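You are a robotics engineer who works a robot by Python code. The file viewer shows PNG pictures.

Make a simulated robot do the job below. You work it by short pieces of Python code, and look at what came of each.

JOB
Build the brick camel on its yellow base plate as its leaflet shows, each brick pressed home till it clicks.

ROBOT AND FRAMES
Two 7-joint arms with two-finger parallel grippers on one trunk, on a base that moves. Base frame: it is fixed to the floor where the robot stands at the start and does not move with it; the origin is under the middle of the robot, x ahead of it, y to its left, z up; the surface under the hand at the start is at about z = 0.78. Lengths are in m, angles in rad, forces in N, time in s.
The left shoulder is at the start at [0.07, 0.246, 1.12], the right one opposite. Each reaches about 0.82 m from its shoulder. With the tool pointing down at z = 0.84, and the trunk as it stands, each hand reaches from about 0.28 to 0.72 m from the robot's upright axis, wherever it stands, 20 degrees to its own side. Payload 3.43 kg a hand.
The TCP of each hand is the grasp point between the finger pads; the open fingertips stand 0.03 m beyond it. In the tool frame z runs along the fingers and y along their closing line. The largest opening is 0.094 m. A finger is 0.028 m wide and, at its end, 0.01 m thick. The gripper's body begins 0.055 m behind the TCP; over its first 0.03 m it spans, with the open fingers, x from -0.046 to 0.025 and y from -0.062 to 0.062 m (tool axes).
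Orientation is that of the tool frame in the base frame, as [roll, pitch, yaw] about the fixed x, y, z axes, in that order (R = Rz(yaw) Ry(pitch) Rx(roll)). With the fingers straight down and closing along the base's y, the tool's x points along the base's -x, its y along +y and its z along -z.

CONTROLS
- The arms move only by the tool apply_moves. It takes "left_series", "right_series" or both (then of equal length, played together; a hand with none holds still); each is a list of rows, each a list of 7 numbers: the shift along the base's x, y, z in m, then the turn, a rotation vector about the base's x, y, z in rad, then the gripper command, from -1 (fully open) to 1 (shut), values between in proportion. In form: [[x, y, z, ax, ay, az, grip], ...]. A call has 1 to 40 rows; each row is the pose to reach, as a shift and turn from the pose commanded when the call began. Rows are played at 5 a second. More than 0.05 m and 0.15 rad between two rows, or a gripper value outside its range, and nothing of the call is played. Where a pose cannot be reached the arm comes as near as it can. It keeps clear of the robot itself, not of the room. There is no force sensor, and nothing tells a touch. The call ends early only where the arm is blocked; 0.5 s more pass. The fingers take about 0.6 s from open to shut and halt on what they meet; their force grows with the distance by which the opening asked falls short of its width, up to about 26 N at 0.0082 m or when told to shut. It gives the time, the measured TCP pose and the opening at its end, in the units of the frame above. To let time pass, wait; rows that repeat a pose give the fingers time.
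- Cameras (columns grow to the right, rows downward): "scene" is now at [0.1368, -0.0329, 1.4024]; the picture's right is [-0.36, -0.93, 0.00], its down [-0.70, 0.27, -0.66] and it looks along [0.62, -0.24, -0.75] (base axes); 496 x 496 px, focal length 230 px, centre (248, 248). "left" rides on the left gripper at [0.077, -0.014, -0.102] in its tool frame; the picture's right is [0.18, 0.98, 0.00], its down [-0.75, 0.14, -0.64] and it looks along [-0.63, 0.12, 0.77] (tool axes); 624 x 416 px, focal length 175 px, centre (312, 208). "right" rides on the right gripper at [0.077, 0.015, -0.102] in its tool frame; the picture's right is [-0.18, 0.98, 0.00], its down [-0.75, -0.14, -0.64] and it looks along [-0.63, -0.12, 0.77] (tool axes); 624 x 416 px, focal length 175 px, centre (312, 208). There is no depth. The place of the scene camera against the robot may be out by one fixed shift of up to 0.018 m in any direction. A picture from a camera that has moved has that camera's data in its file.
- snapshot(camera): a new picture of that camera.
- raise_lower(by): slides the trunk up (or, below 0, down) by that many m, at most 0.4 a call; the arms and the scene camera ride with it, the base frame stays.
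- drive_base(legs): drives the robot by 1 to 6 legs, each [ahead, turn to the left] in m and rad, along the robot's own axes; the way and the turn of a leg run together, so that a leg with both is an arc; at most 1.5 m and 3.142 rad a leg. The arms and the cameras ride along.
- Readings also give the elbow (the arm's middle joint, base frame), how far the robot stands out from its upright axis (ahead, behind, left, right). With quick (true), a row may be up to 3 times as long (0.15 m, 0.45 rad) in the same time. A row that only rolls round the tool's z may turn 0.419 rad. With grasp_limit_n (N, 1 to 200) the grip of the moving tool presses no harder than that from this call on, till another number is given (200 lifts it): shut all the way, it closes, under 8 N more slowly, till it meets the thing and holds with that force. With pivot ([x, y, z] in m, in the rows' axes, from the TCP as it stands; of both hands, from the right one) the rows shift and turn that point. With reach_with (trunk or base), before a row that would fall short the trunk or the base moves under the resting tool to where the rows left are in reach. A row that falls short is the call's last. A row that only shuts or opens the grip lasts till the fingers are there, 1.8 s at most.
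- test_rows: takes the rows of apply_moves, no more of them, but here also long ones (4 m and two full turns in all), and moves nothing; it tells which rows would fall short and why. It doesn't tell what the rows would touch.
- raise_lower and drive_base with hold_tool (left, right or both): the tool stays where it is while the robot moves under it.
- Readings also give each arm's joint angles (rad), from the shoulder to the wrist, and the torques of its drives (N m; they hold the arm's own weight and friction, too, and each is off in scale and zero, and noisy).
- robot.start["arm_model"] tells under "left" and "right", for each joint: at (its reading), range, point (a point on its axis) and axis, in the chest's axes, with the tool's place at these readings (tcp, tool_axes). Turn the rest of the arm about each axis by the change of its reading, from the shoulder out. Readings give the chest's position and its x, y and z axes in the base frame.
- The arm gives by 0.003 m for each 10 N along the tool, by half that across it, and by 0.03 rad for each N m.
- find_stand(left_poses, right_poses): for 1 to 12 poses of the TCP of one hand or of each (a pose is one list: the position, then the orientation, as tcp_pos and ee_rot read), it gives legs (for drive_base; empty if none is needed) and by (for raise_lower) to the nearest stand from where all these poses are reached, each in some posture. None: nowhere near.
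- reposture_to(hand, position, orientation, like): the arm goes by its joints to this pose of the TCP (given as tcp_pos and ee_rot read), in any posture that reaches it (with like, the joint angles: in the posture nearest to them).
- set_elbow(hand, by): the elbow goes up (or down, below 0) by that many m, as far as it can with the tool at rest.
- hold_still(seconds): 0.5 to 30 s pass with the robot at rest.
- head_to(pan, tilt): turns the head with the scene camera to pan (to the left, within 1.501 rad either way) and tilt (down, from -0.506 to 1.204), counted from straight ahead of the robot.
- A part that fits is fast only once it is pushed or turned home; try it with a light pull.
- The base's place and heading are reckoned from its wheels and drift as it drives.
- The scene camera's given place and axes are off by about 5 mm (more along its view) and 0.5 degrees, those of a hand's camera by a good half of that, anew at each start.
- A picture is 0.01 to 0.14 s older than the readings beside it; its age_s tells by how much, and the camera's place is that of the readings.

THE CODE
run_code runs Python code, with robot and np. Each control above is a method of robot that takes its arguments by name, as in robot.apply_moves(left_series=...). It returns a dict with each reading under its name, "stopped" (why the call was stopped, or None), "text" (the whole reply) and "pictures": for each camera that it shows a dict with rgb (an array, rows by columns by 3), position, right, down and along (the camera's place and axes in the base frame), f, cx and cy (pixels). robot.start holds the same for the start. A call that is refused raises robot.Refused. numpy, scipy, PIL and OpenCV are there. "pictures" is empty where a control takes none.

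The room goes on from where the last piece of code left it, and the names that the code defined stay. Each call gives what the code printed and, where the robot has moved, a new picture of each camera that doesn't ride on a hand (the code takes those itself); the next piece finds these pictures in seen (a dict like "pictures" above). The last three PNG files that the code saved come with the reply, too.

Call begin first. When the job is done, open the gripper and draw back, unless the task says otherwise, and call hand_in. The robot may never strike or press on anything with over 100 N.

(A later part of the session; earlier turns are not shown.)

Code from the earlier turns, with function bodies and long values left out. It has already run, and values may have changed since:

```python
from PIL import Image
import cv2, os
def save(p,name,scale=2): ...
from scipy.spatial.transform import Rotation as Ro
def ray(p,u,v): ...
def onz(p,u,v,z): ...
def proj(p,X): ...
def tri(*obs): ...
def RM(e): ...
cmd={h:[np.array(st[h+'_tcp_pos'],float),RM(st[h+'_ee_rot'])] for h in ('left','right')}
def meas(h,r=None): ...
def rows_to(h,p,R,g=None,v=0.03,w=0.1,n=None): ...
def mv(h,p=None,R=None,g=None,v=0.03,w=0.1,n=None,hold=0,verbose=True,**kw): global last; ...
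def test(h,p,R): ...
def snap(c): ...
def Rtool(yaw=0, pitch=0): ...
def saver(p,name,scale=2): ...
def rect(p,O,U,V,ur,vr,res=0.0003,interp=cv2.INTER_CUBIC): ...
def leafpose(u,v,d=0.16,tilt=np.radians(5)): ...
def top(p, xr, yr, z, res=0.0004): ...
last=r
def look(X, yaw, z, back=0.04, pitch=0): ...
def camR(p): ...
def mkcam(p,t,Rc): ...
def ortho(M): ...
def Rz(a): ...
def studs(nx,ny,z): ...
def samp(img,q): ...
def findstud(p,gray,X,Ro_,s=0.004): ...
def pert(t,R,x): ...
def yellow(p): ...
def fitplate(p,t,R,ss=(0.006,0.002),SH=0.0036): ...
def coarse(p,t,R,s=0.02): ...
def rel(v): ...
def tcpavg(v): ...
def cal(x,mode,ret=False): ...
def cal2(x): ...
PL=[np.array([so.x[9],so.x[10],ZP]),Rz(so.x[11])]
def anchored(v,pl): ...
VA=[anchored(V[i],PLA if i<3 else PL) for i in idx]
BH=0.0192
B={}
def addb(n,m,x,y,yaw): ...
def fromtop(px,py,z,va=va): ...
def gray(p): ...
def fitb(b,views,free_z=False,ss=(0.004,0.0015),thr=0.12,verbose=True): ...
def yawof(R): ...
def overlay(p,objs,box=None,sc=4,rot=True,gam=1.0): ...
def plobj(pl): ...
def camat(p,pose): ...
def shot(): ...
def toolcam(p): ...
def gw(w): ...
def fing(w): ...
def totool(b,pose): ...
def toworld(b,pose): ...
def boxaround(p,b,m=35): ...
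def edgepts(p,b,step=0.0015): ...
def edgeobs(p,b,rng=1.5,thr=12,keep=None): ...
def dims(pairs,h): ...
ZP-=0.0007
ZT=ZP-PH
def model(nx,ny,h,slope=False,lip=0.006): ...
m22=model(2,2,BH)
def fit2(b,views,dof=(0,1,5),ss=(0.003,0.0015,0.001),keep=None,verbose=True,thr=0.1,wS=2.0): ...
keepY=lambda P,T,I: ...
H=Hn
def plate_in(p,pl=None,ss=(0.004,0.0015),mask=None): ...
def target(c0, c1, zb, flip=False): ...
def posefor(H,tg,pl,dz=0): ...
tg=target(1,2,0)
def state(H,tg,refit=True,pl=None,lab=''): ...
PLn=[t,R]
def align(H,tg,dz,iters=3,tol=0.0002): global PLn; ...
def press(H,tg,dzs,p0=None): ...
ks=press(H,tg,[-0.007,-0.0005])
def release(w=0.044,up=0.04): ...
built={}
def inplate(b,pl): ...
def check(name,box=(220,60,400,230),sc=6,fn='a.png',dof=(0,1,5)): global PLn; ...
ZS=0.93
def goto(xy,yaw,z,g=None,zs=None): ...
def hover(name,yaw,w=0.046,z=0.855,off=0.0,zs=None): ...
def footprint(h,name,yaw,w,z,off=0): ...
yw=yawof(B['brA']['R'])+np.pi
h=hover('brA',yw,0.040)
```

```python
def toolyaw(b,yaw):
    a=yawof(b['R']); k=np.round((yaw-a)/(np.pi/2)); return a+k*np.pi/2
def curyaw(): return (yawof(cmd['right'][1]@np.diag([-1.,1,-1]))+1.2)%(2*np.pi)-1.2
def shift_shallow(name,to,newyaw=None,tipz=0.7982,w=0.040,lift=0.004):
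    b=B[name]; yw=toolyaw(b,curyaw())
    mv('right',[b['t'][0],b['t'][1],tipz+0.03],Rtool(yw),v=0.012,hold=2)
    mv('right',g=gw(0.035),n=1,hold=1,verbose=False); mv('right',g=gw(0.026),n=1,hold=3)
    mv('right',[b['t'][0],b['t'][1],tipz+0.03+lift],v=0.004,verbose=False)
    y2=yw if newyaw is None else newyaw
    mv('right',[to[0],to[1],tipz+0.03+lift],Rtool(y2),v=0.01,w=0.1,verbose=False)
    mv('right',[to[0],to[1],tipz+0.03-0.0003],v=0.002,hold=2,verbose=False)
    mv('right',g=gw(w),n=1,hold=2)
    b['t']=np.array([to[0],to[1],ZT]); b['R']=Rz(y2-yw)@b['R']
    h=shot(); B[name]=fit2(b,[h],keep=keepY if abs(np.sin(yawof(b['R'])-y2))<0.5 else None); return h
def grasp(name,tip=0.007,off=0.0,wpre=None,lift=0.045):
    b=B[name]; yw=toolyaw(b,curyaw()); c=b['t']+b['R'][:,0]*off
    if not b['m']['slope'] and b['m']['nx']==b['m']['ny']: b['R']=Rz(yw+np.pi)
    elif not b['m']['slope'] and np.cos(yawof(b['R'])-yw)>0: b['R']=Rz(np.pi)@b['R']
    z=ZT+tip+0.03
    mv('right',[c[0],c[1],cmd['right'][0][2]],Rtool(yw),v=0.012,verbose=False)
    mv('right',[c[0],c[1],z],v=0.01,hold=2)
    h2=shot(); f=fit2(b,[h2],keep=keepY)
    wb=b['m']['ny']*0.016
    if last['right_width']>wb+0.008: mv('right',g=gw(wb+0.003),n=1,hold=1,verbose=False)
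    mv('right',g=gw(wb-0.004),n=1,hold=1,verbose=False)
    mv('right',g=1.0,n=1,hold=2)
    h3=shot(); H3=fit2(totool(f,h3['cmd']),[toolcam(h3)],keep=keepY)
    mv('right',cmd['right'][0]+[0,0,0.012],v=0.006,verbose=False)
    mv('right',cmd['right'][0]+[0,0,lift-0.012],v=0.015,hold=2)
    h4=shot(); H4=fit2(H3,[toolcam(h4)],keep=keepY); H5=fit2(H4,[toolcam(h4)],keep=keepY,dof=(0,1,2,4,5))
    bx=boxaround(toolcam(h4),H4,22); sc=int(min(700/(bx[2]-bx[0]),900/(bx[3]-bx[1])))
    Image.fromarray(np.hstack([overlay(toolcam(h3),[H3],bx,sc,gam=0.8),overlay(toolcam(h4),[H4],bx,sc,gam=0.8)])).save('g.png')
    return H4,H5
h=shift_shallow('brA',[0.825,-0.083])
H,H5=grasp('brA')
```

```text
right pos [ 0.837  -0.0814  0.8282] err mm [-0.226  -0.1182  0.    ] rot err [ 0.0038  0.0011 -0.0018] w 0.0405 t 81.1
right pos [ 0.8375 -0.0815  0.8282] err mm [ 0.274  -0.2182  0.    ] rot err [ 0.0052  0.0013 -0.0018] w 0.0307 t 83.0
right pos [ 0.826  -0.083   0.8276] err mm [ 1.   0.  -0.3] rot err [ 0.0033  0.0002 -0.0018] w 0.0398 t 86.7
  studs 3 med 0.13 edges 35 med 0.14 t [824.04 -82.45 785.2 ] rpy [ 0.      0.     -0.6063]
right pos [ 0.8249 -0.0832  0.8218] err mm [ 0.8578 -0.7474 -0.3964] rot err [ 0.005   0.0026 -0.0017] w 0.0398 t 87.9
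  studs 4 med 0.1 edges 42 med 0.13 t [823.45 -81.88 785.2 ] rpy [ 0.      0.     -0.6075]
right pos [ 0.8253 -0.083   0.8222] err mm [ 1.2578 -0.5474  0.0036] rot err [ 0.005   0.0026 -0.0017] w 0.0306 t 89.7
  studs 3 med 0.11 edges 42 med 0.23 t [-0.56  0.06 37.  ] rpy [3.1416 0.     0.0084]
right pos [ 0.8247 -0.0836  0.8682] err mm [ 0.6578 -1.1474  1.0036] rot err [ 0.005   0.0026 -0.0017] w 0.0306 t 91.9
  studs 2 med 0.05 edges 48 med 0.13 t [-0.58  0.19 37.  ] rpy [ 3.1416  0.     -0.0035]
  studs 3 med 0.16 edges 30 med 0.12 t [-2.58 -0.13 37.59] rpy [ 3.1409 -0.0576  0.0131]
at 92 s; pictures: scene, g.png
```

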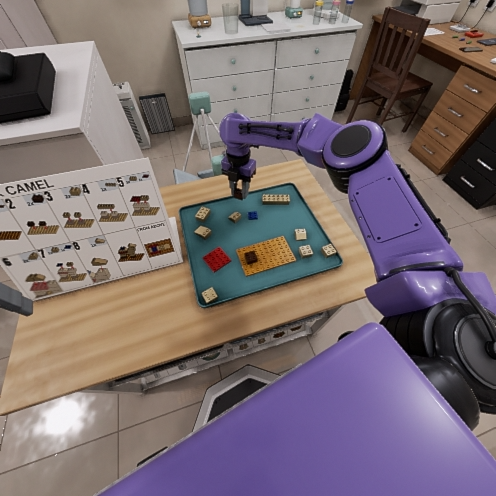

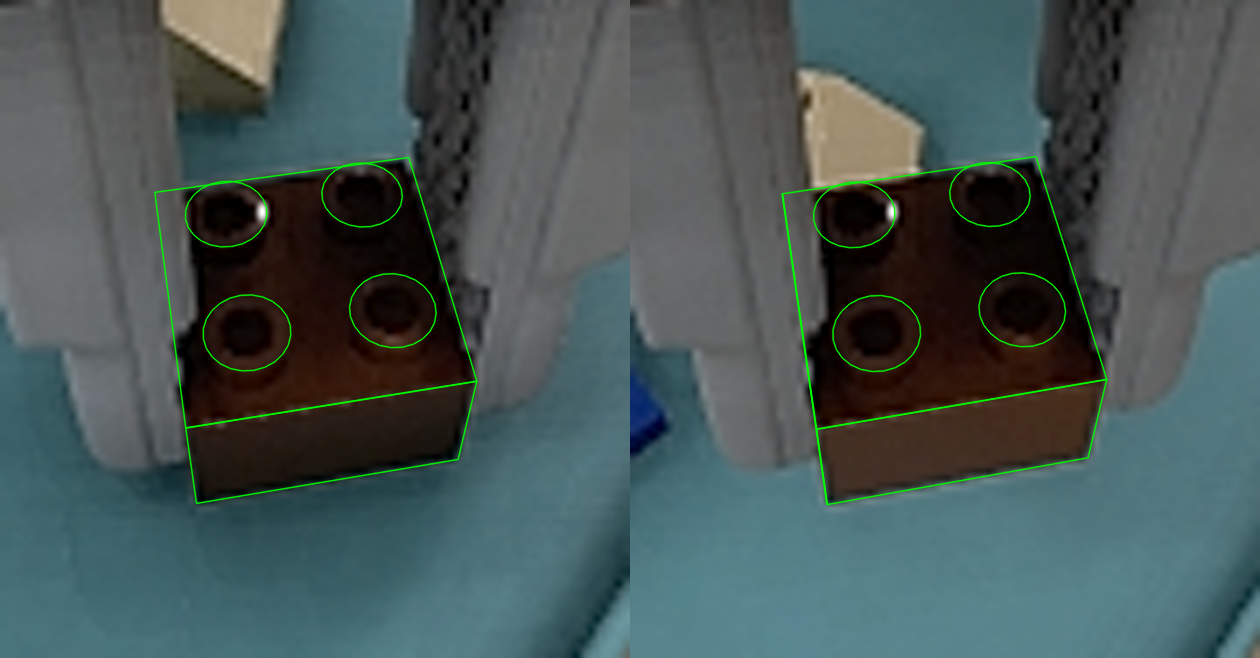

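```python
def clean(H,dx=0.0003,dz=-0.0002):
    s=np.sign(H['R'][0,0])
    return dict(m=H['m'],t=np.array([H['t'][0]+dx,0.00015,H['t'][2]+dz]),R=Rz(-0.003)@np.diag([s,-s,-1.]))
def carry(H,tg,dz=0.02,zs=None):
    global PLn
    p,R=posefor(H,tg,PL,dz); yw=(yawof(R@np.diag([-1.,1,-1]))+1.2)%(2*np.pi)-1.2
    goto(p[:2],yw,p[2],zs=max(zs or ZS,p[2]+0.02))
    k=state(H,tg,pl=PL); PLn=list(k['pl']); return k
def showk(k,fn='a.png',box=(230,70,400,240),sc=6,extra=()):
    Image.fromarray(overlay(k,[plobj(k['pl']),dict(k['W'],col=(255,0,255))]+[inplate(built[n],k['pl']) for n in extra],box,sc,gam=0.8)).save(fn)
H=clean(H); tg=target(5,6,0)
k=carry(H,tg)
k=align(H,tg,0.0065); showk(k,extra=['brB'])
```

```text
right pos [ 0.605  -0.1393  0.8482] err mm [ 0.4688  0.072  -0.1964] rot err [-0.0029 -0.001   0.0006] w 0.0306 t 96.2
 brick-target mm [-0.1  -0.19 19.87] rot [ 0.    -0.001  0.002] | in-hand shift [-0.2   0.06  0.  ] | plate app. [ 0.22 -0.06  0.14] -1.4264 n 28 e 0.04
 brick-target mm [0.29 0.39 6.48] rot [0.    0.002 0.002] | in-hand shift [-0.2   0.04  0.  ] | plate app. [-0.18  0.16  0.13] -1.4279 n 28 e 0.05
 brick-target mm [-0.01 -0.6   6.34] rot [0.001 0.001 0.001] | in-hand shift [-0.22  0.04  0.  ] | plate app. [0.42 0.23 0.27] -1.4289 n 27 e 0.04
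 brick-target mm [0.37 0.51 6.08] rot [-0.    -0.     0.002] | in-hand shift [-0.22  0.07  0.  ] | plate app. [-0.1   0.54  0.69] -1.4309 n 28 e 0.05
at 99 s; pictures: scene, a.png
```

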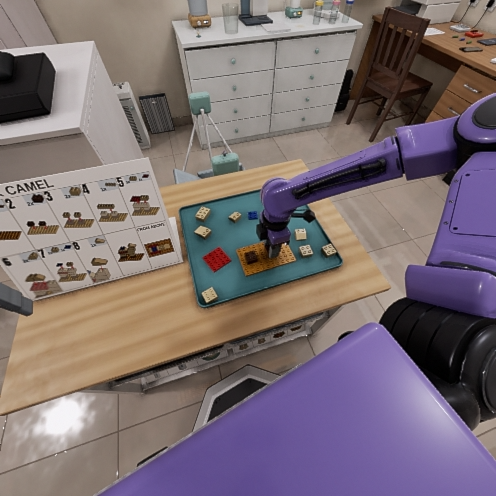

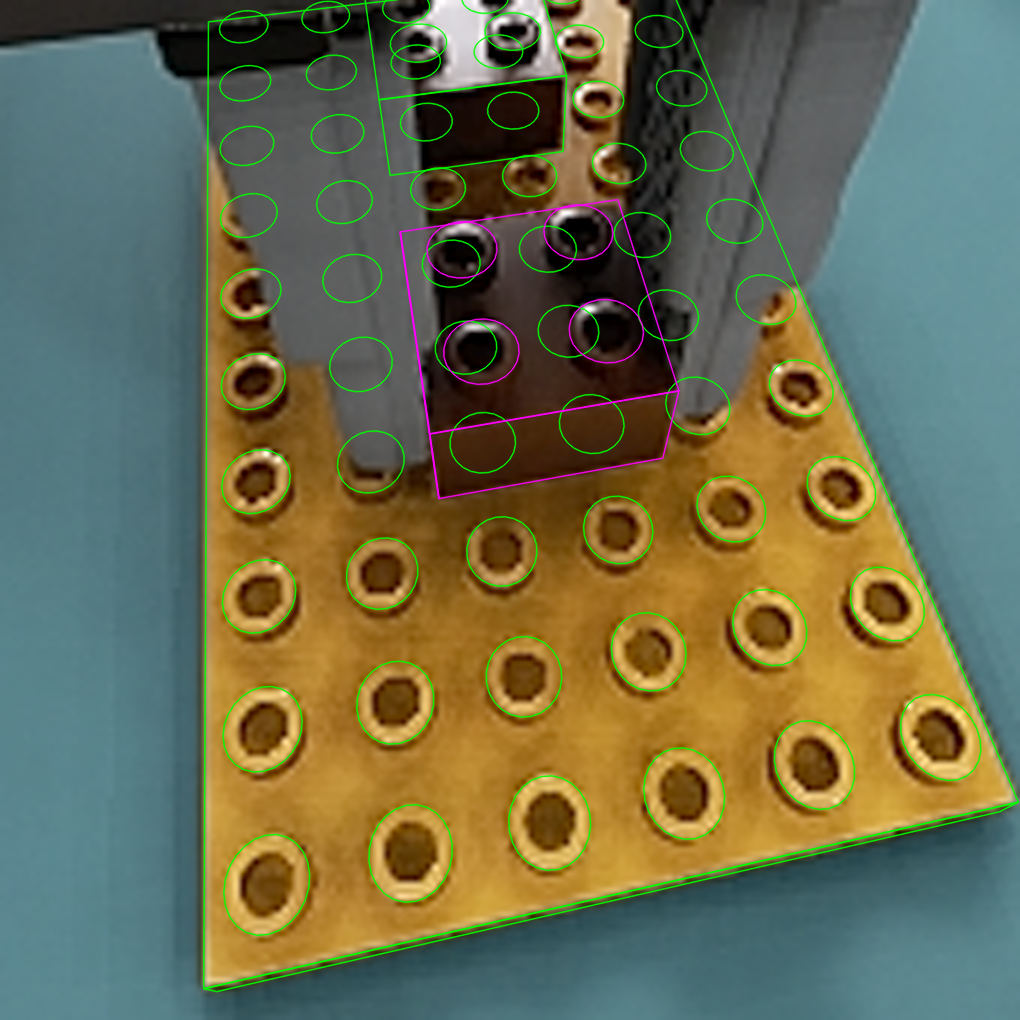

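```python
def avgpl(pls): return [np.mean([p[0] for p in pls],0),ortho(np.sum([p[1] for p in pls],0))]
def align(H,tg,dz,iters=4,tol=0.00035):
    global PLn
    hist=[PLn]
    for i in range(iters):
        p,R=posefor(H,tg,PLn,dz)
        mv('right',p,R,v=0.008,hold=2,verbose=False)
        k=state(H,tg); hist.append(k['pl']); 
        good=np.abs(k['d'][:2]).max()<tol and np.abs(k['rv']).max()<0.008
        if good: break
        PLn=avgpl(hist[-3:])
    return k
PLn=avgpl([PLn,[PL[0]+[0.0003,0.0001,0],Rz(-1.428)]])
k=align(H,tg,0.0055)
ks=press(H,tg,[0.003,0.0,-0.003,-0.007])
```

```text
brick-target mm [ 0.14 -0.27  5.91] rot [ 0.    -0.     0.002] | in-hand shift [-0.22  0.04  0.  ] | plate app. [ 0.37  0.5  -0.06] -1.4312 n 25 e 0.04
cmd 3.0 brick-target mm [-0.26  0.12  3.19] rot [0.003 0.    0.002] | in-hand shift [-0.2   0.05  0.  ] | plate app. [0.05 0.06 0.16] -1.4319 n 26 e 0.04
     torques [15.04, -4.92, 6.16, -1.75, 0.12, 0.05, 0.09] w 0.0306 z read 3.1
cmd 0.0 brick-target mm [-0.26  0.11  2.9 ] rot [0.002 0.001 0.003] | in-hand shift [-0.18  0.06  0.  ] | plate app. [ 0.07  0.06 -2.57] -1.4324 n 26 e 0.03
     torques [11.74, -5.62, 4.97, -1.85, 0.02, 0.33, 0.17] w 0.0306 z read 2.7
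cmd -3.0 brick-target mm [-0.27  0.13  2.34] rot [ 0.005 -0.002  0.003] | in-hand shift [-0.19  0.05  0.  ] | plate app. [ 0.04  0.05 -4.96] -1.4323 n 21 e 0.04
     torques [9.66, -5.42, 4.44, -1.23, 0.12, 0.49, 0.12] w 0.0306 z read 2.3
cmd -7.0 brick-target mm [-0.27  0.15 -0.16] rot [ 0.006 -0.     0.003] | in-hand shift [-0.2   0.01  0.  ] | plate app. [ 0.04  0.04 -6.49] -1.4326 n 20 e 0.04
     torques [7.83, -4.58, 4.42, -0.25, 0.07, 0.55, 0.14] w 0.0306 z read 0.3
at 102 s; pictures: scene
```

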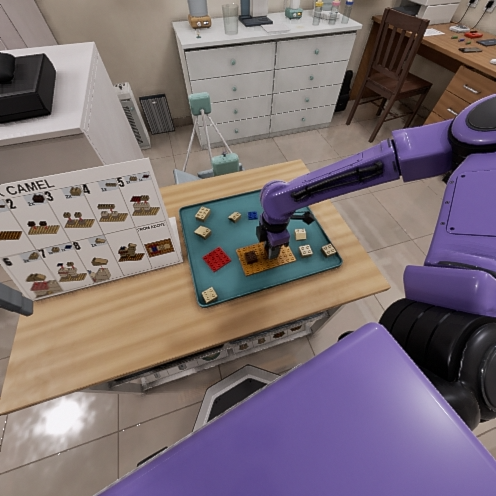

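```python
def finish(name,H,tg,w=0.044,up=0.04,**kw):
    global PL
    z0=posefor(H,tg,PLn,0)[0][2]
    mv('right',[cmd['right'][0][0],cmd['right'][0][1],z0-0.0005],v=0.004,hold=1,verbose=False)
    release(w,up)
    built[name]=dict(m=H['m'],t=tg[0],R=tg[1])
    k=check(name,**kw)
    PL=[np.array([PLn[0][0],PLn[0][1],ZP]),Rz(yawof(PLn[1]))]
    return k
def clean(H,dx=0.00045,dz=-0.0003):
    s=np.sign(H['R'][0,0])
    return dict(m=H['m'],t=np.array([H['t'][0]+dx,0.00028,H['t'][2]+dz]),R=Rz(0.0)@np.diag([s,-s,-1.]))
k=finish('brA',H,tg)
h=hover('tanA',yawof(B['tanA']['R'])+np.pi,0.044,zs=0.89)
Image.fromarray(footprint(h,'tanA',curyaw(),0.044,0.796)).save('b.png')
```

```text
right pos [ 0.6058 -0.1387  0.868 ] err mm [ 1.2359  0.3176 -0.2608] rot err [ 0.0025 -0.0028 -0.0055] w 0.0448 t 106.0
plate [-0.47 -0.77  0.18] -1.4252 38 0.05 | brA off mm [-0.31 -0.09 -0.  ] [ 0.    -0.     0.003]
right pos [ 0.5869 -0.2474  0.8557] err mm [-0.284  -2.1927  0.7   ] rot err [-0.0029 -0.0017  0.0034] w 0.0448 t 109.0
  studs 4 med 0.06 edges 116 med 0.12 t [ 586.88 -243.99  785.2 ] rpy [ 0.      0.     -1.5356]
moved mm [-0.31  1.21  0.  ]
at 109 s; pictures: scene, a.png, b.png
```

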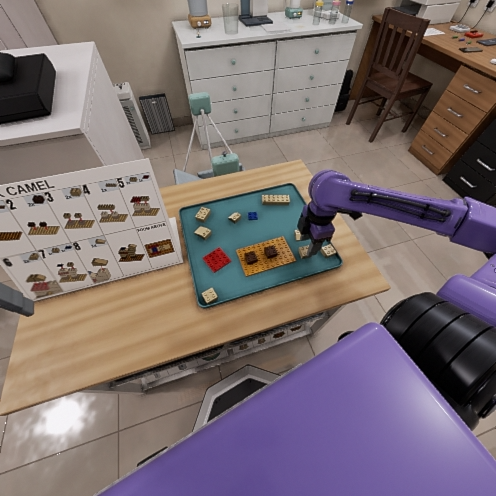

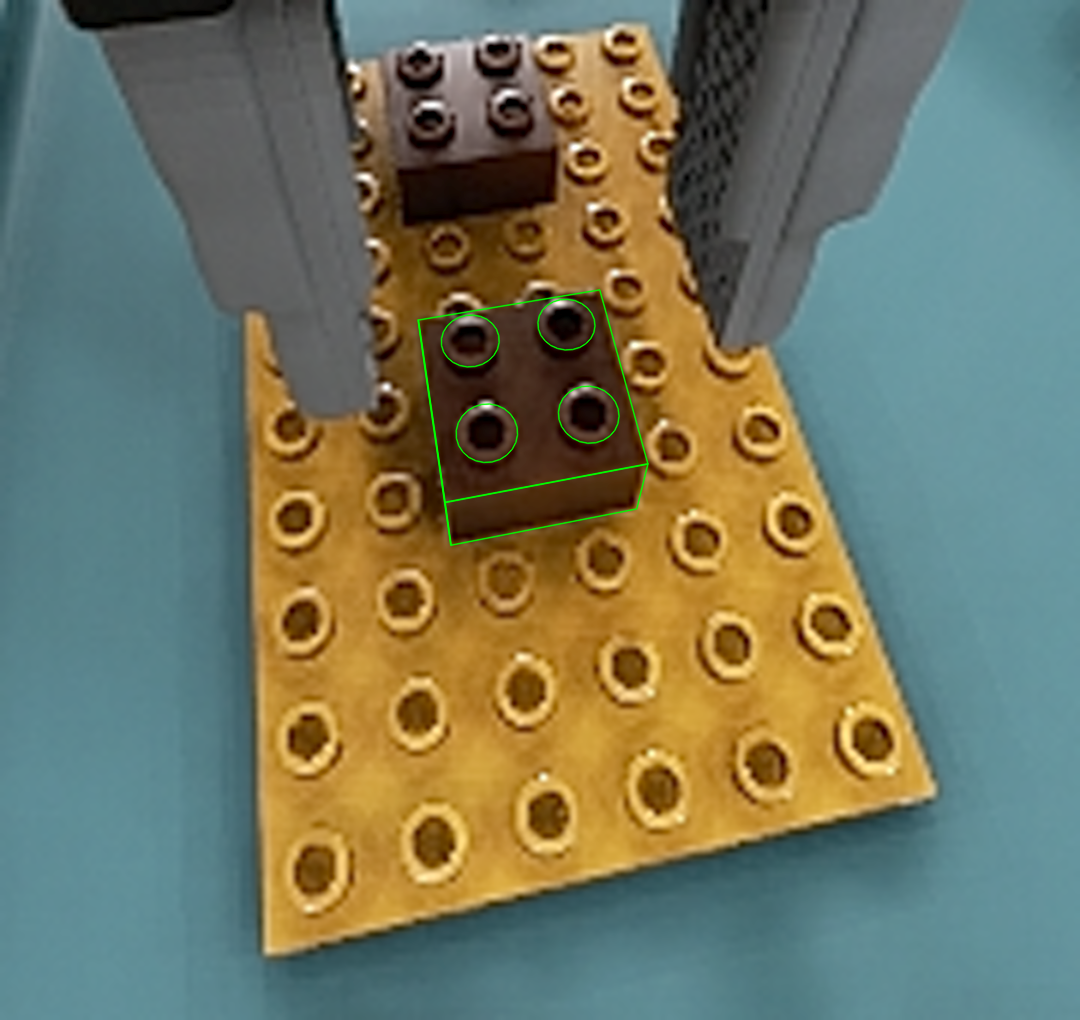

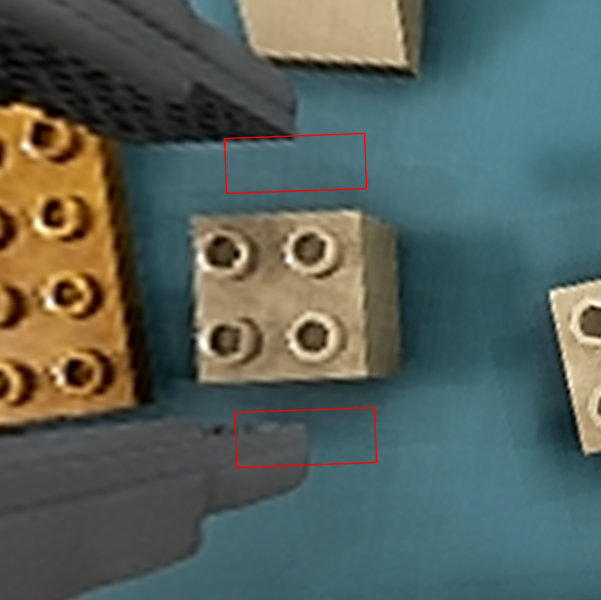

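```python
H,H5=grasp('tanA')
H=clean(H,dx=0.0003); tg=target(1,2,BH)
k=carry(H,tg,zs=0.89)
k=align(H,tg,0.006); showk(k,extra=['brB','brA'])
```

```text
right pos [ 0.587  -0.2443  0.8219] err mm [ 0.1246 -0.3056 -0.2964] rot err [-0.0029 -0.0017  0.0046] w 0.0448 t 111.2
  studs 4 med 0.05 edges 48 med 0.12 t [ 587.73 -245.13  785.2 ] rpy [ 0.     0.    -1.533]
right pos [ 0.5875 -0.2445  0.8224] err mm [ 0.6246 -0.5056  0.2036] rot err [-0.0019 -0.0017  0.0046] w 0.0309 t 113.8
  studs 4 med 0.06 edges 48 med 0.12 t [ 0.97  0.08 37.  ] rpy [ 3.1416  0.     -0.0032]
right pos [ 0.5877 -0.2465  0.8674] err mm [ 0.8246 -2.5056  0.2036] rot err [-0.0029 -0.0017  0.0046] w 0.0309 t 116.4
  studs 4 med 0.09 edges 42 med 0.16 t [ 0.93  0.07 37.  ] rpy [ 3.1416  0.     -0.002 ]
  studs 4 med 0.04 edges 43 med 0.08 t [ 1.12  0.1  36.75] rpy [-3.1416  0.0049 -0.0035]
right pos [ 0.5952 -0.0753  0.8662] err mm [ 0.523   0.006  -1.2964] rot err [ 0.0012 -0.0014 -0.0028] w 0.0303 t 119.5
 brick-target mm [ 0.35 -1.99 19.52] rot [ 0.003 -0.001  0.001] | in-hand shift [-0.04 -0.17  0.  ] | plate app. [1.76 0.66 0.42] -1.4264 n 36 e 0.04
 brick-target mm [0.32 1.18 6.39] rot [0.003 0.    0.001] | in-hand shift [-0.01 -0.14  0.  ] | plate app. [0.4  0.78 0.06] -1.4277 n 33 e 0.05
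 brick-target mm [-0.11  0.15  6.03] rot [ 0.001 -0.     0.001] | in-hand shift [-0.03 -0.17  0.  ] | plate app. [0.86 0.59 0.18] -1.4283 n 33 e 0.04
at 121 s; pictures: scene, g.png, a.png
```

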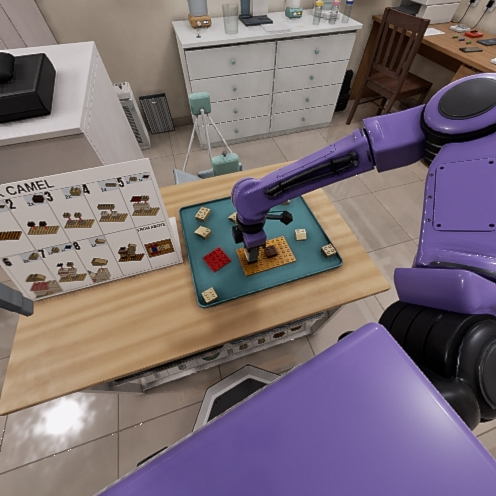

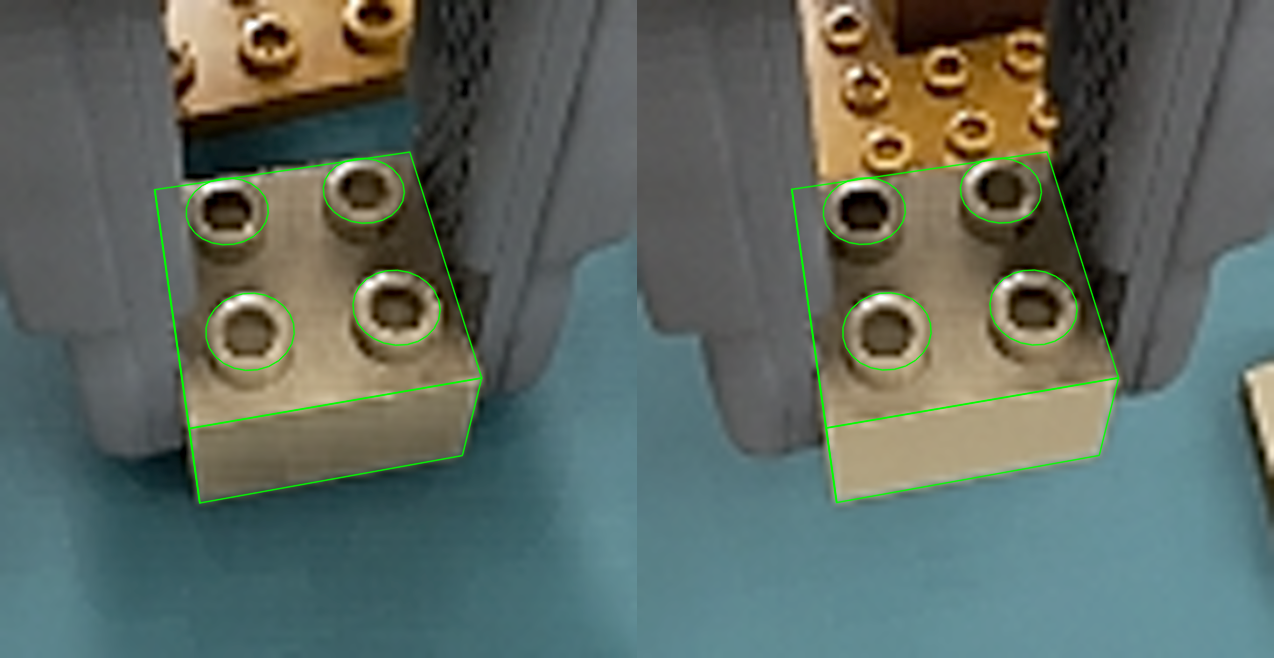

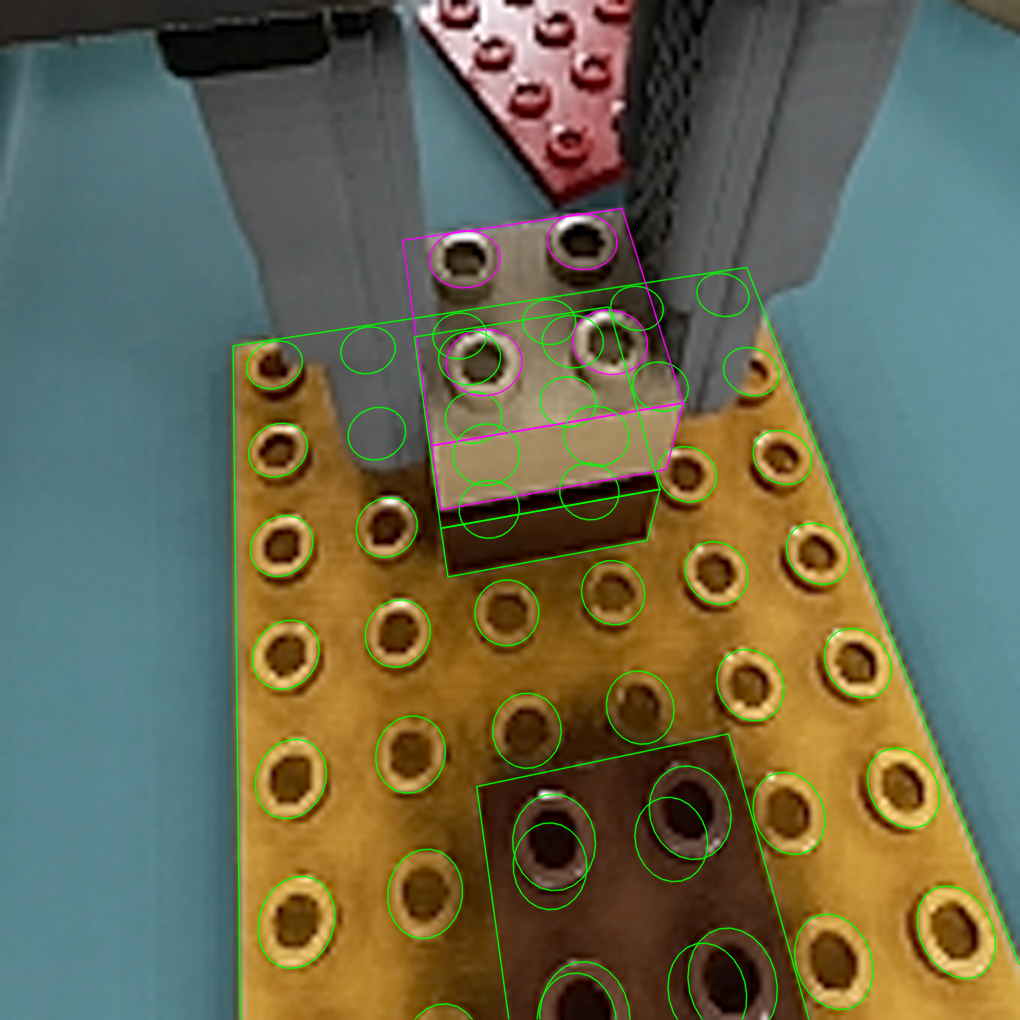

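```python
def seat(H,tg,steps=(0.003,0.0,-0.003,-0.007)):
    ks=press(H,tg,steps[:2])
    d=ks[-1]['d']
    if d[2]>0.0038 or np.abs(d[:2]).max()>0.001:
        print('NOT ENGAGED'); return False,ks
    ks+=press(H,tg,steps[2:])
    return ks[-1]['d'][2]<0.0007,ks
ok,ks=seat(H,tg); print(ok)
if ok:
    k=finish('tanA',H,tg)
    h=hover('tanB',yawof(B['tanB']['R'])+np.pi,0.042,zs=0.90)
    Image.fromarray(footprint(h,'tanB',curyaw(),0.042,0.796)).save('b.png')
```

```text
cmd 3.0 brick-target mm [-0.52 -0.03  3.02] rot [0.003 0.001 0.001] | in-hand shift [-0.03 -0.15  0.  ] | plate app. [1.08 0.18 0.26] -1.4282 n 34 e 0.04
     torques [16.24, -3.46, 6.25, -2.71, -0.05, 0.07, 0.15] w 0.0303 z read 3.0
cmd 0.0 brick-target mm [-0.49 -0.01  2.62] rot [0.003 0.002 0.   ] | in-hand shift [-0.01 -0.13  0.  ] | plate app. [ 1.09  0.19 -2.3 ] -1.4274 n 33 e 0.04
     torques [14.84, -3.76, 5.45, -3.07, -0.21, 0.19, 0.07] w 0.0303 z read 2.5
cmd -3.0 brick-target mm [-0.52 -0.05  1.82] rot [ 0.002  0.001 -0.   ] | in-hand shift [-0.03 -0.18  0.  ] | plate app. [ 1.2   0.18 -4.52] -1.4269 n 35 e 0.05
     torques [11.42, -3.53, 4.97, -1.76, 0.19, 0.36, 0.1] w 0.0303 z read 2.3
cmd -7.0 brick-target mm [-0.56  0.02 -0.7 ] rot [ 0.001 -0.002 -0.   ] | in-hand shift [-0.01 -0.13  0.  ] | plate app. [ 1.16  0.2  -6.14] -1.4266 n 34 e 0.04
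     torques [9.83, -4.53, 4.12, -1.06, 0.12, 0.64, 0.14] w 0.0303 z read 0.7
True
right pos [ 0.5966 -0.0745  0.8863] err mm [ 0.4828  0.0962 -0.981 ] rot err [ 0.0012 -0.0015 -0.0019] w 0.0434 t 127.6
plate [1.26 0.36 1.31] -1.4269 41 0.05 | tanA off mm [-0.04  0.06  0.  ] [-0.    -0.    -0.001]
right pos [ 0.5769 -0.3159  0.8537] err mm [ 0.6681 -0.5778 -1.3   ] rot err [-0.0005  0.0025 -0.0051] w 0.0416 t 131.3
  studs 4 med 0.05 edges 146 med 0.13 t [ 577.   -314.05  785.2 ] rpy [ 0.      0.     -1.3542]
moved mm [0.77 1.27 0.  ]
at 131 s; pictures: scene, a.png, b.png
```

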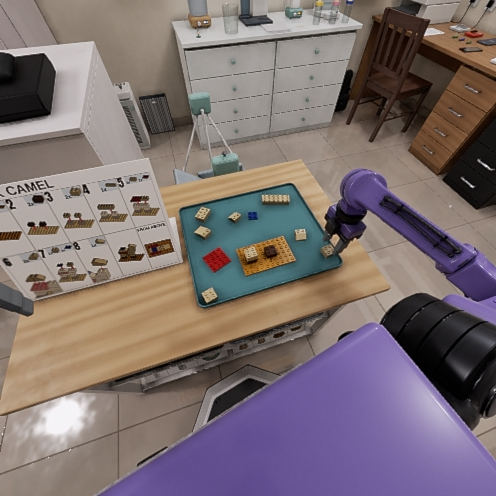

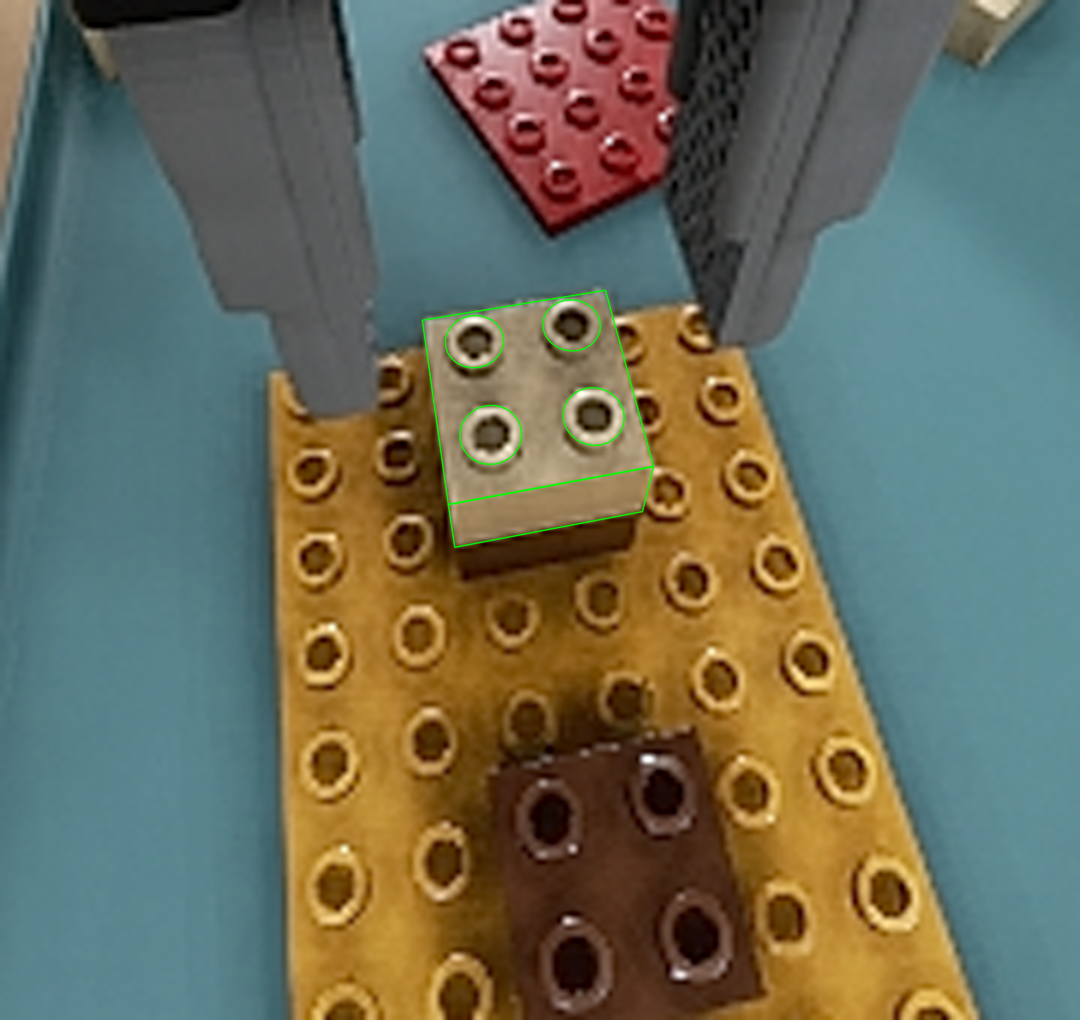

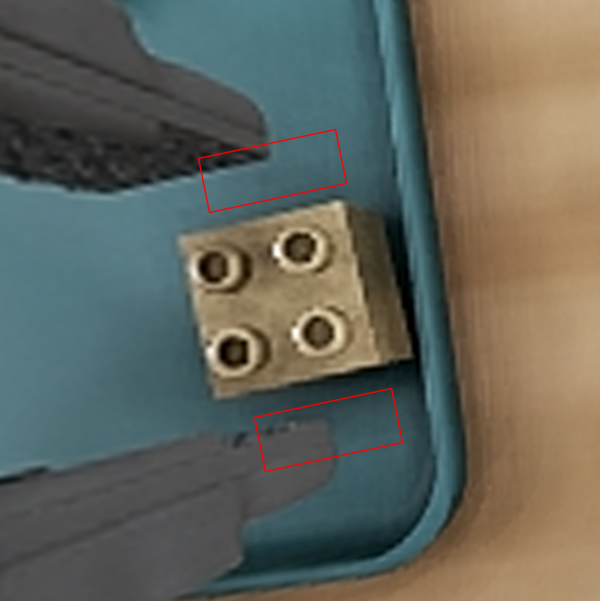

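```python
def clean(H,dx=0.0006,dz=-0.00055):
    s=np.sign(H['R'][0,0])
    return dict(m=H['m'],t=np.array([H['t'][0]+dx,0.00025,H['t'][2]+dz]),R=Rz(0.0)@np.diag([s,-s,-1.]))
H,H5=grasp('tanB',off=-0.001)
H=clean(H); tg=target(5,6,BH)
k=carry(H,tg,zs=0.90)
k=align(H,tg,0.006); showk(k,extra=['tanA','brA'])
```

```text
right pos [ 0.5764 -0.3137  0.8223] err mm [-0.3877 -0.6217  0.1036] rot err [-0.002   0.0043 -0.0008] w 0.0416 t 133.1
  studs 4 med 0.06 edges 48 med 0.13 t [ 576.72 -314.26  785.2 ] rpy [ 0.      0.     -1.3548]
right pos [ 0.5768 -0.3133  0.8221] err mm [ 0.0123 -0.2217 -0.0964] rot err [-0.002   0.0043 -0.0008] w 0.0306 t 135.9
  studs 4 med 0.04 edges 48 med 0.13 t [ 0.92  0.18 37.  ] rpy [ 3.1416  0.     -0.0035]
right pos [ 0.5781 -0.3142  0.8671] err mm [ 1.3123 -1.1217 -0.0964] rot err [-0.0006  0.0025 -0.0018] w 0.0306 t 138.0
  studs 4 med 0.05 edges 45 med 0.13 t [ 0.84  0.22 37.  ] rpy [ 3.1416  0.     -0.0024]
  studs 4 med 0.13 edges 42 med 0.12 t [ 0.46  0.07 38.08] rpy [ 3.1416  0.0125 -0.0003]
right pos [ 0.6046 -0.1387  0.8666] err mm [-0.5421 -0.6335 -0.6464] rot err [ 0.0022 -0.0013  0.0029] w 0.0305 t 141.5
 brick-target mm [-0.08 -0.32 19.77] rot [0.001 0.    0.006] | in-hand shift [-0.28  0.05  0.  ] | plate app. [ 0.38 -0.03  0.23] -1.4332 n 27 e 0.05
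 brick-target mm [-0.24 -0.28  5.75] rot [ 0.001  0.001 -0.003] | in-hand shift [-0.28  0.04  0.  ] | plate app. [ 0.63 -0.26  0.46] -1.4304 n 29 e 0.04
at 143 s; pictures: scene, g.png, a.png
```

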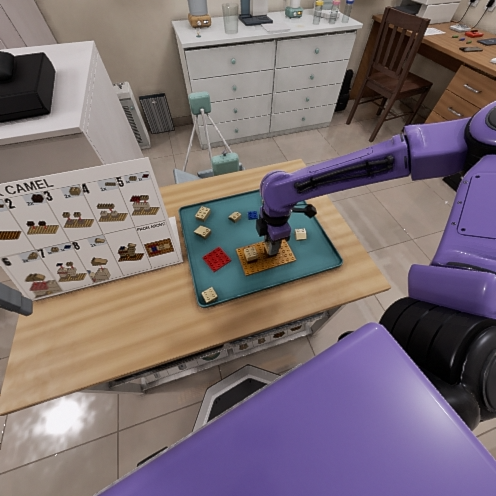

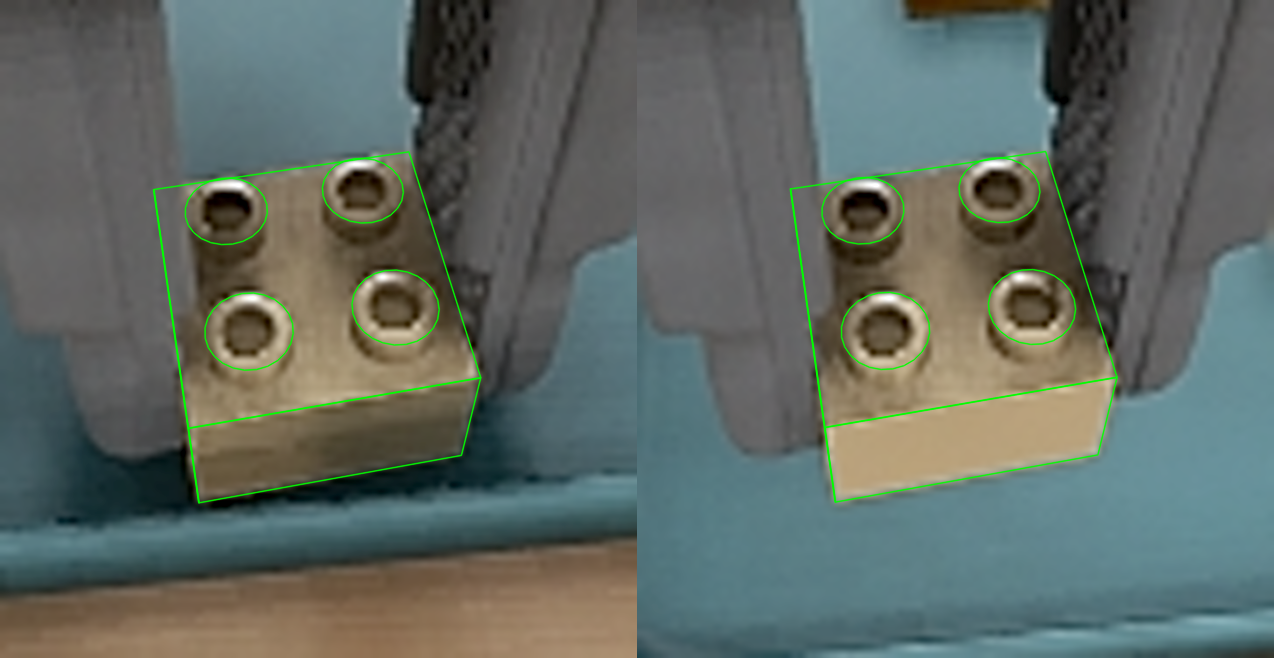

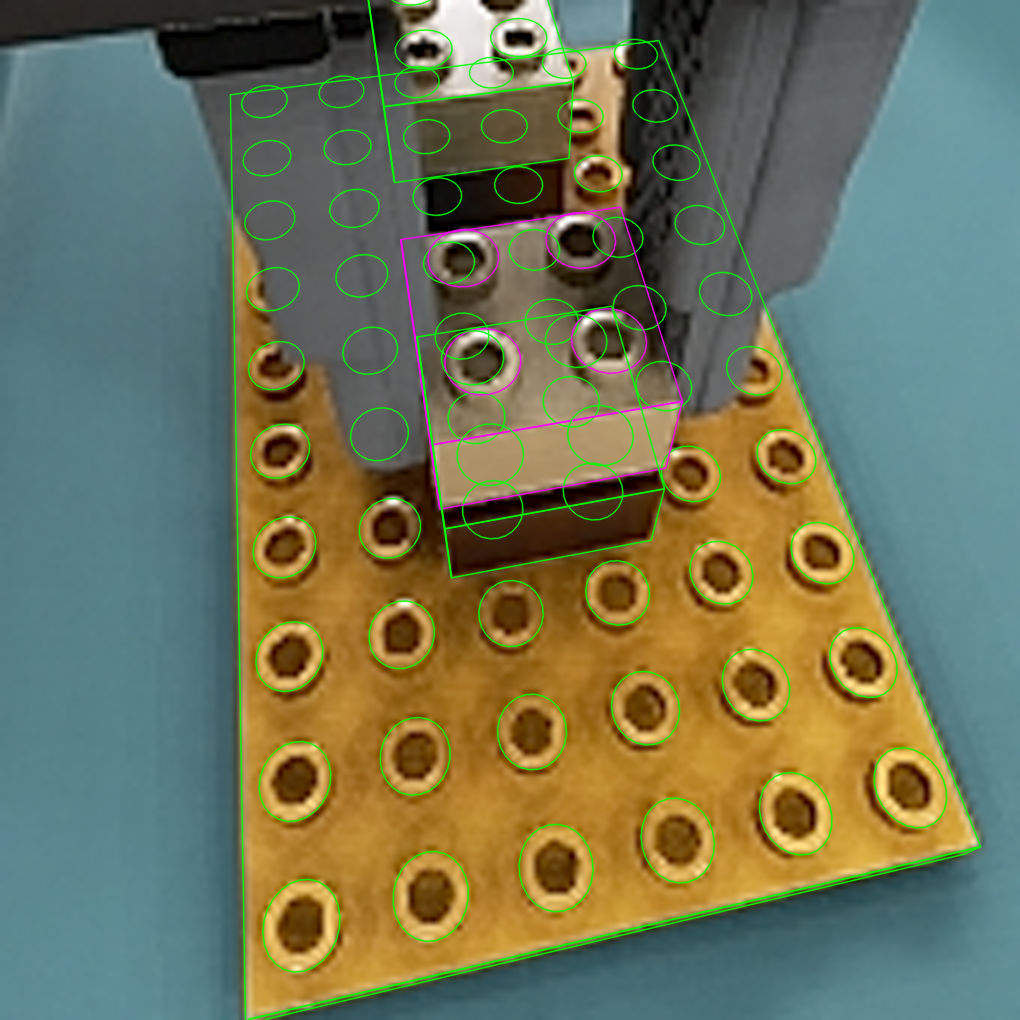

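```python
ok,ks=seat(H,tg); print(ok)
if ok:
    k=finish('tanB',H,tg)
    h=hover('2x6',yawof(B['2x6']['R'])+np.pi,0.044,zs=0.91)
    Image.fromarray(footprint(h,'2x6',curyaw(),0.044,0.796)).save('b.png')
```

```text
cmd 3.0 brick-target mm [ 0.07 -0.06  3.63] rot [ 0.002  0.003 -0.002] | in-hand shift [-0.28  0.05  0.  ] | plate app. [ 0.36 -0.03 -0.46] -1.4313 n 27 e 0.05
     torques [13.08, -5.69, 5.78, -2.01, -0.02, 0.21, 0.15] w 0.0305 z read 3.9
cmd 0.0 brick-target mm [ 0.05 -0.05  3.36] rot [ 0.003 -0.    -0.001] | in-hand shift [-0.28  0.03  0.  ] | plate app. [ 0.34  0.01 -3.13] -1.4319 n 27 e 0.04
     torques [11.88, -5.62, 5.25, -1.31, 0.15, 0.32, 0.19] w 0.0305 z read 3.6
cmd -3.0 brick-target mm [ 0.07 -0.02  0.6 ] rot [ 0.004  0.002 -0.001] | in-hand shift [-0.27  0.04  0.  ] | plate app. [ 0.32 -0.   -3.4 ] -1.4325 n 27 e 0.04
     torques [10.76, -5.77, 4.64, -1.47, 0.15, 0.28, 0.14] w 0.0305 z read -0.3
cmd -7.0 brick-target mm [ 0.03 -0.02 -0.1 ] rot [ 0.004 -0.009 -0.003] | in-hand shift [-0.28  0.05  0.  ] | plate app. [ 0.27  0.15 -6.53] -1.4307 n 24 e 0.05
     torques [7.35, -5.52, 3.73, -1.52, -0.05, 0.53, 0.14] w 0.0305 z read -0.6
True
right pos [ 0.6056 -0.1388  0.8858] err mm [ 0.0961 -0.703  -1.1752] rot err [-0.0004 -0.0038 -0.0008] w 0.0436 t 148.8
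plate [1.03 0.09 0.85] -1.4324 39 0.07 | tanB off mm [-0.15 -0.1   0.  ] [-0.     0.    -0.001]
right pos [ 0.8195 -0.212   0.8539] err mm [ 0.3801 -0.1191 -1.1   ] rot err [-0.0016  0.002   0.0033] w 0.0436 t 152.6
  studs 12 med 0.09 edges 270 med 0.12 t [ 820.34 -211.49  785.2 ] rpy [ 0.      0.     -1.7755]
moved mm [1.22 0.39 0.  ]
at 153 s; pictures: scene, a.png, b.png
```

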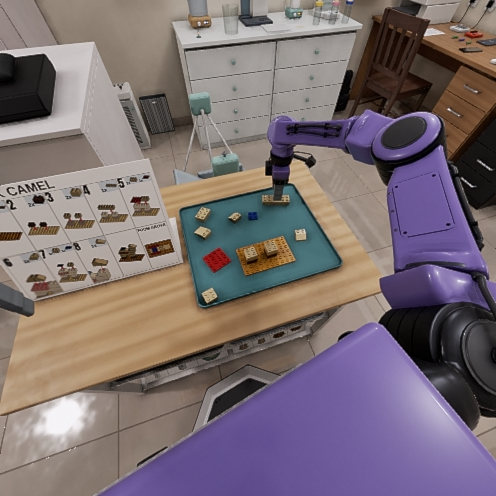

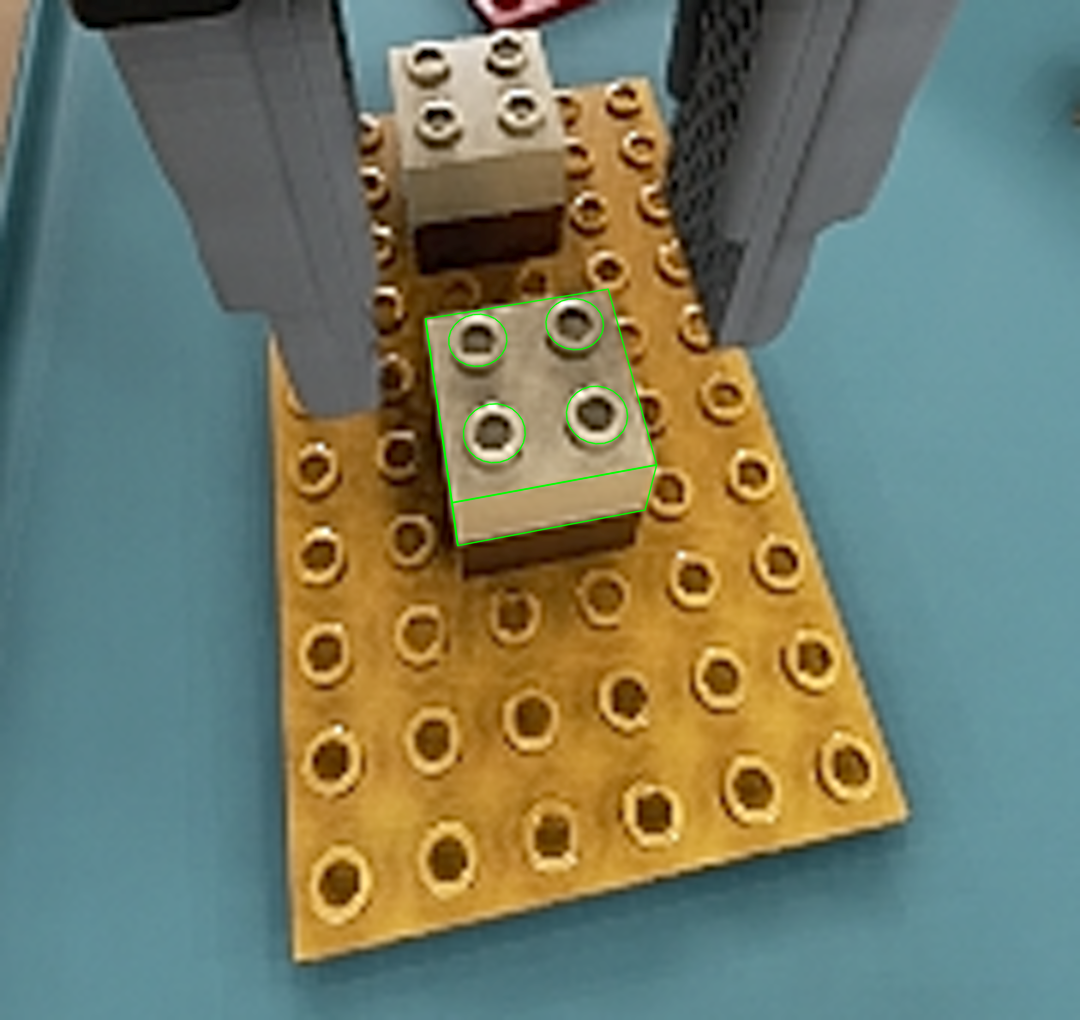

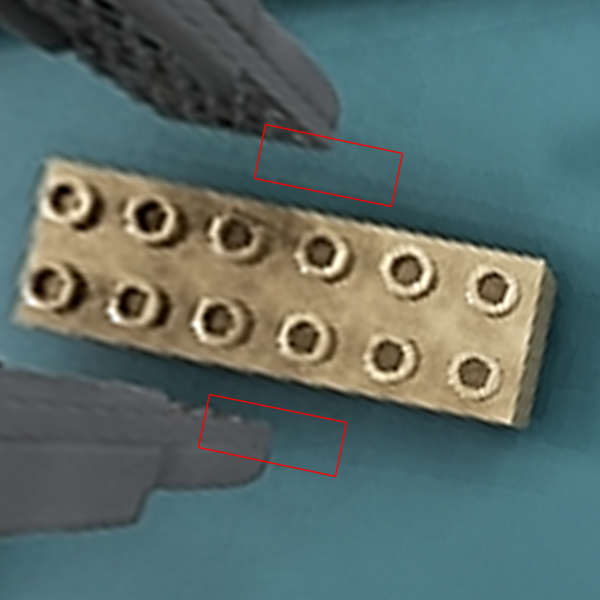

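```python
H,H5=grasp('2x6',tip=0.004)
H=clean(H,dx=0.0005,dz=-0.0005); tg=target(1,6,2*BH)
k=carry(H,tg,zs=0.91)
k=align(H,tg,0.006); showk(k,extra=['tanA','tanB'])
H5=fit2(H,[toolcam(k)],dof=(0,1,2,4,5),keep=keepY)
```

```text
right pos [ 0.8199 -0.2131  0.8184] err mm [-0.4425 -1.6106 -0.7964] rot err [-0.0024  0.0032 -0.0015] w 0.0436 t 154.6
  studs 12 med 0.05 edges 47 med 0.12 t [ 819.75 -211.05  785.2 ] rpy [ 0.      0.     -1.7682]
right pos [ 0.8203 -0.2133  0.8181] err mm [-0.0425 -1.8106 -1.0964] rot err [-0.0005  0.0027  0.0005] w 0.0309 t 157.2
  studs 12 med 0.11 edges 48 med 0.13 t [-0.48  0.2  34.  ] rpy [ 3.1416  0.     -0.0064]
right pos [ 0.8205 -0.2125  0.863 ] err mm [ 0.1575 -1.0106 -1.1964] rot err [-0.0014  0.0029 -0.0015] w 0.0309 t 159.8
  studs 12 med 0.12 edges 46 med 0.13 t [-0.44  0.23 34.  ] rpy [ 3.1416  0.     -0.0066]
  studs 12 med 0.07 edges 47 med 0.12 t [-0.36  0.28 33.37] rpy [ 3.1416 -0.0053 -0.0065]
right pos [ 0.6024 -0.1087  0.884 ] err mm [ 0.5311 -1.0317  0.5036] rot err [-0.0015 -0.0038 -0.0016] w 0.0309 t 163.7
 brick-target mm [ 0.52 -0.42 20.09] rot [ 0.006  0.004 -0.001] | in-hand shift [-0.35 -0.07  0.  ] | plate app. [ 0.05  0.29 -0.03] -1.4315 n 36 e 0.06
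 brick-target mm [-0.88 -0.02  5.88] rot [-0.004  0.004 -0.002] | in-hand shift [-0.36 -0.05  0.  ] | plate app. [ 0.43 -0.72  0.16] -1.4296 n 33 e 0.04
 brick-target mm [0.27 0.5  5.51] rot [ 0.001 -0.008 -0.001] | in-hand shift [-0.37 -0.06  0.  ] | plate app. [-0.38  0.34  0.42] -1.4297 n 30 e 0.05
 brick-target mm [-0.03 -0.16  6.28] rot [-0.002 -0.005 -0.001] | in-hand shift [-0.36 -0.06  0.  ] | plate app. [ 0.27  0.19 -0.17] -1.429 n 32 e 0.05
  studs 12 med 0.06 edges 41 med 0.13 t [-0.31  0.19 33.46] rpy [-3.1416 -0.0017 -0.0036]
at 166 s; pictures: scene, g.png, a.png
```

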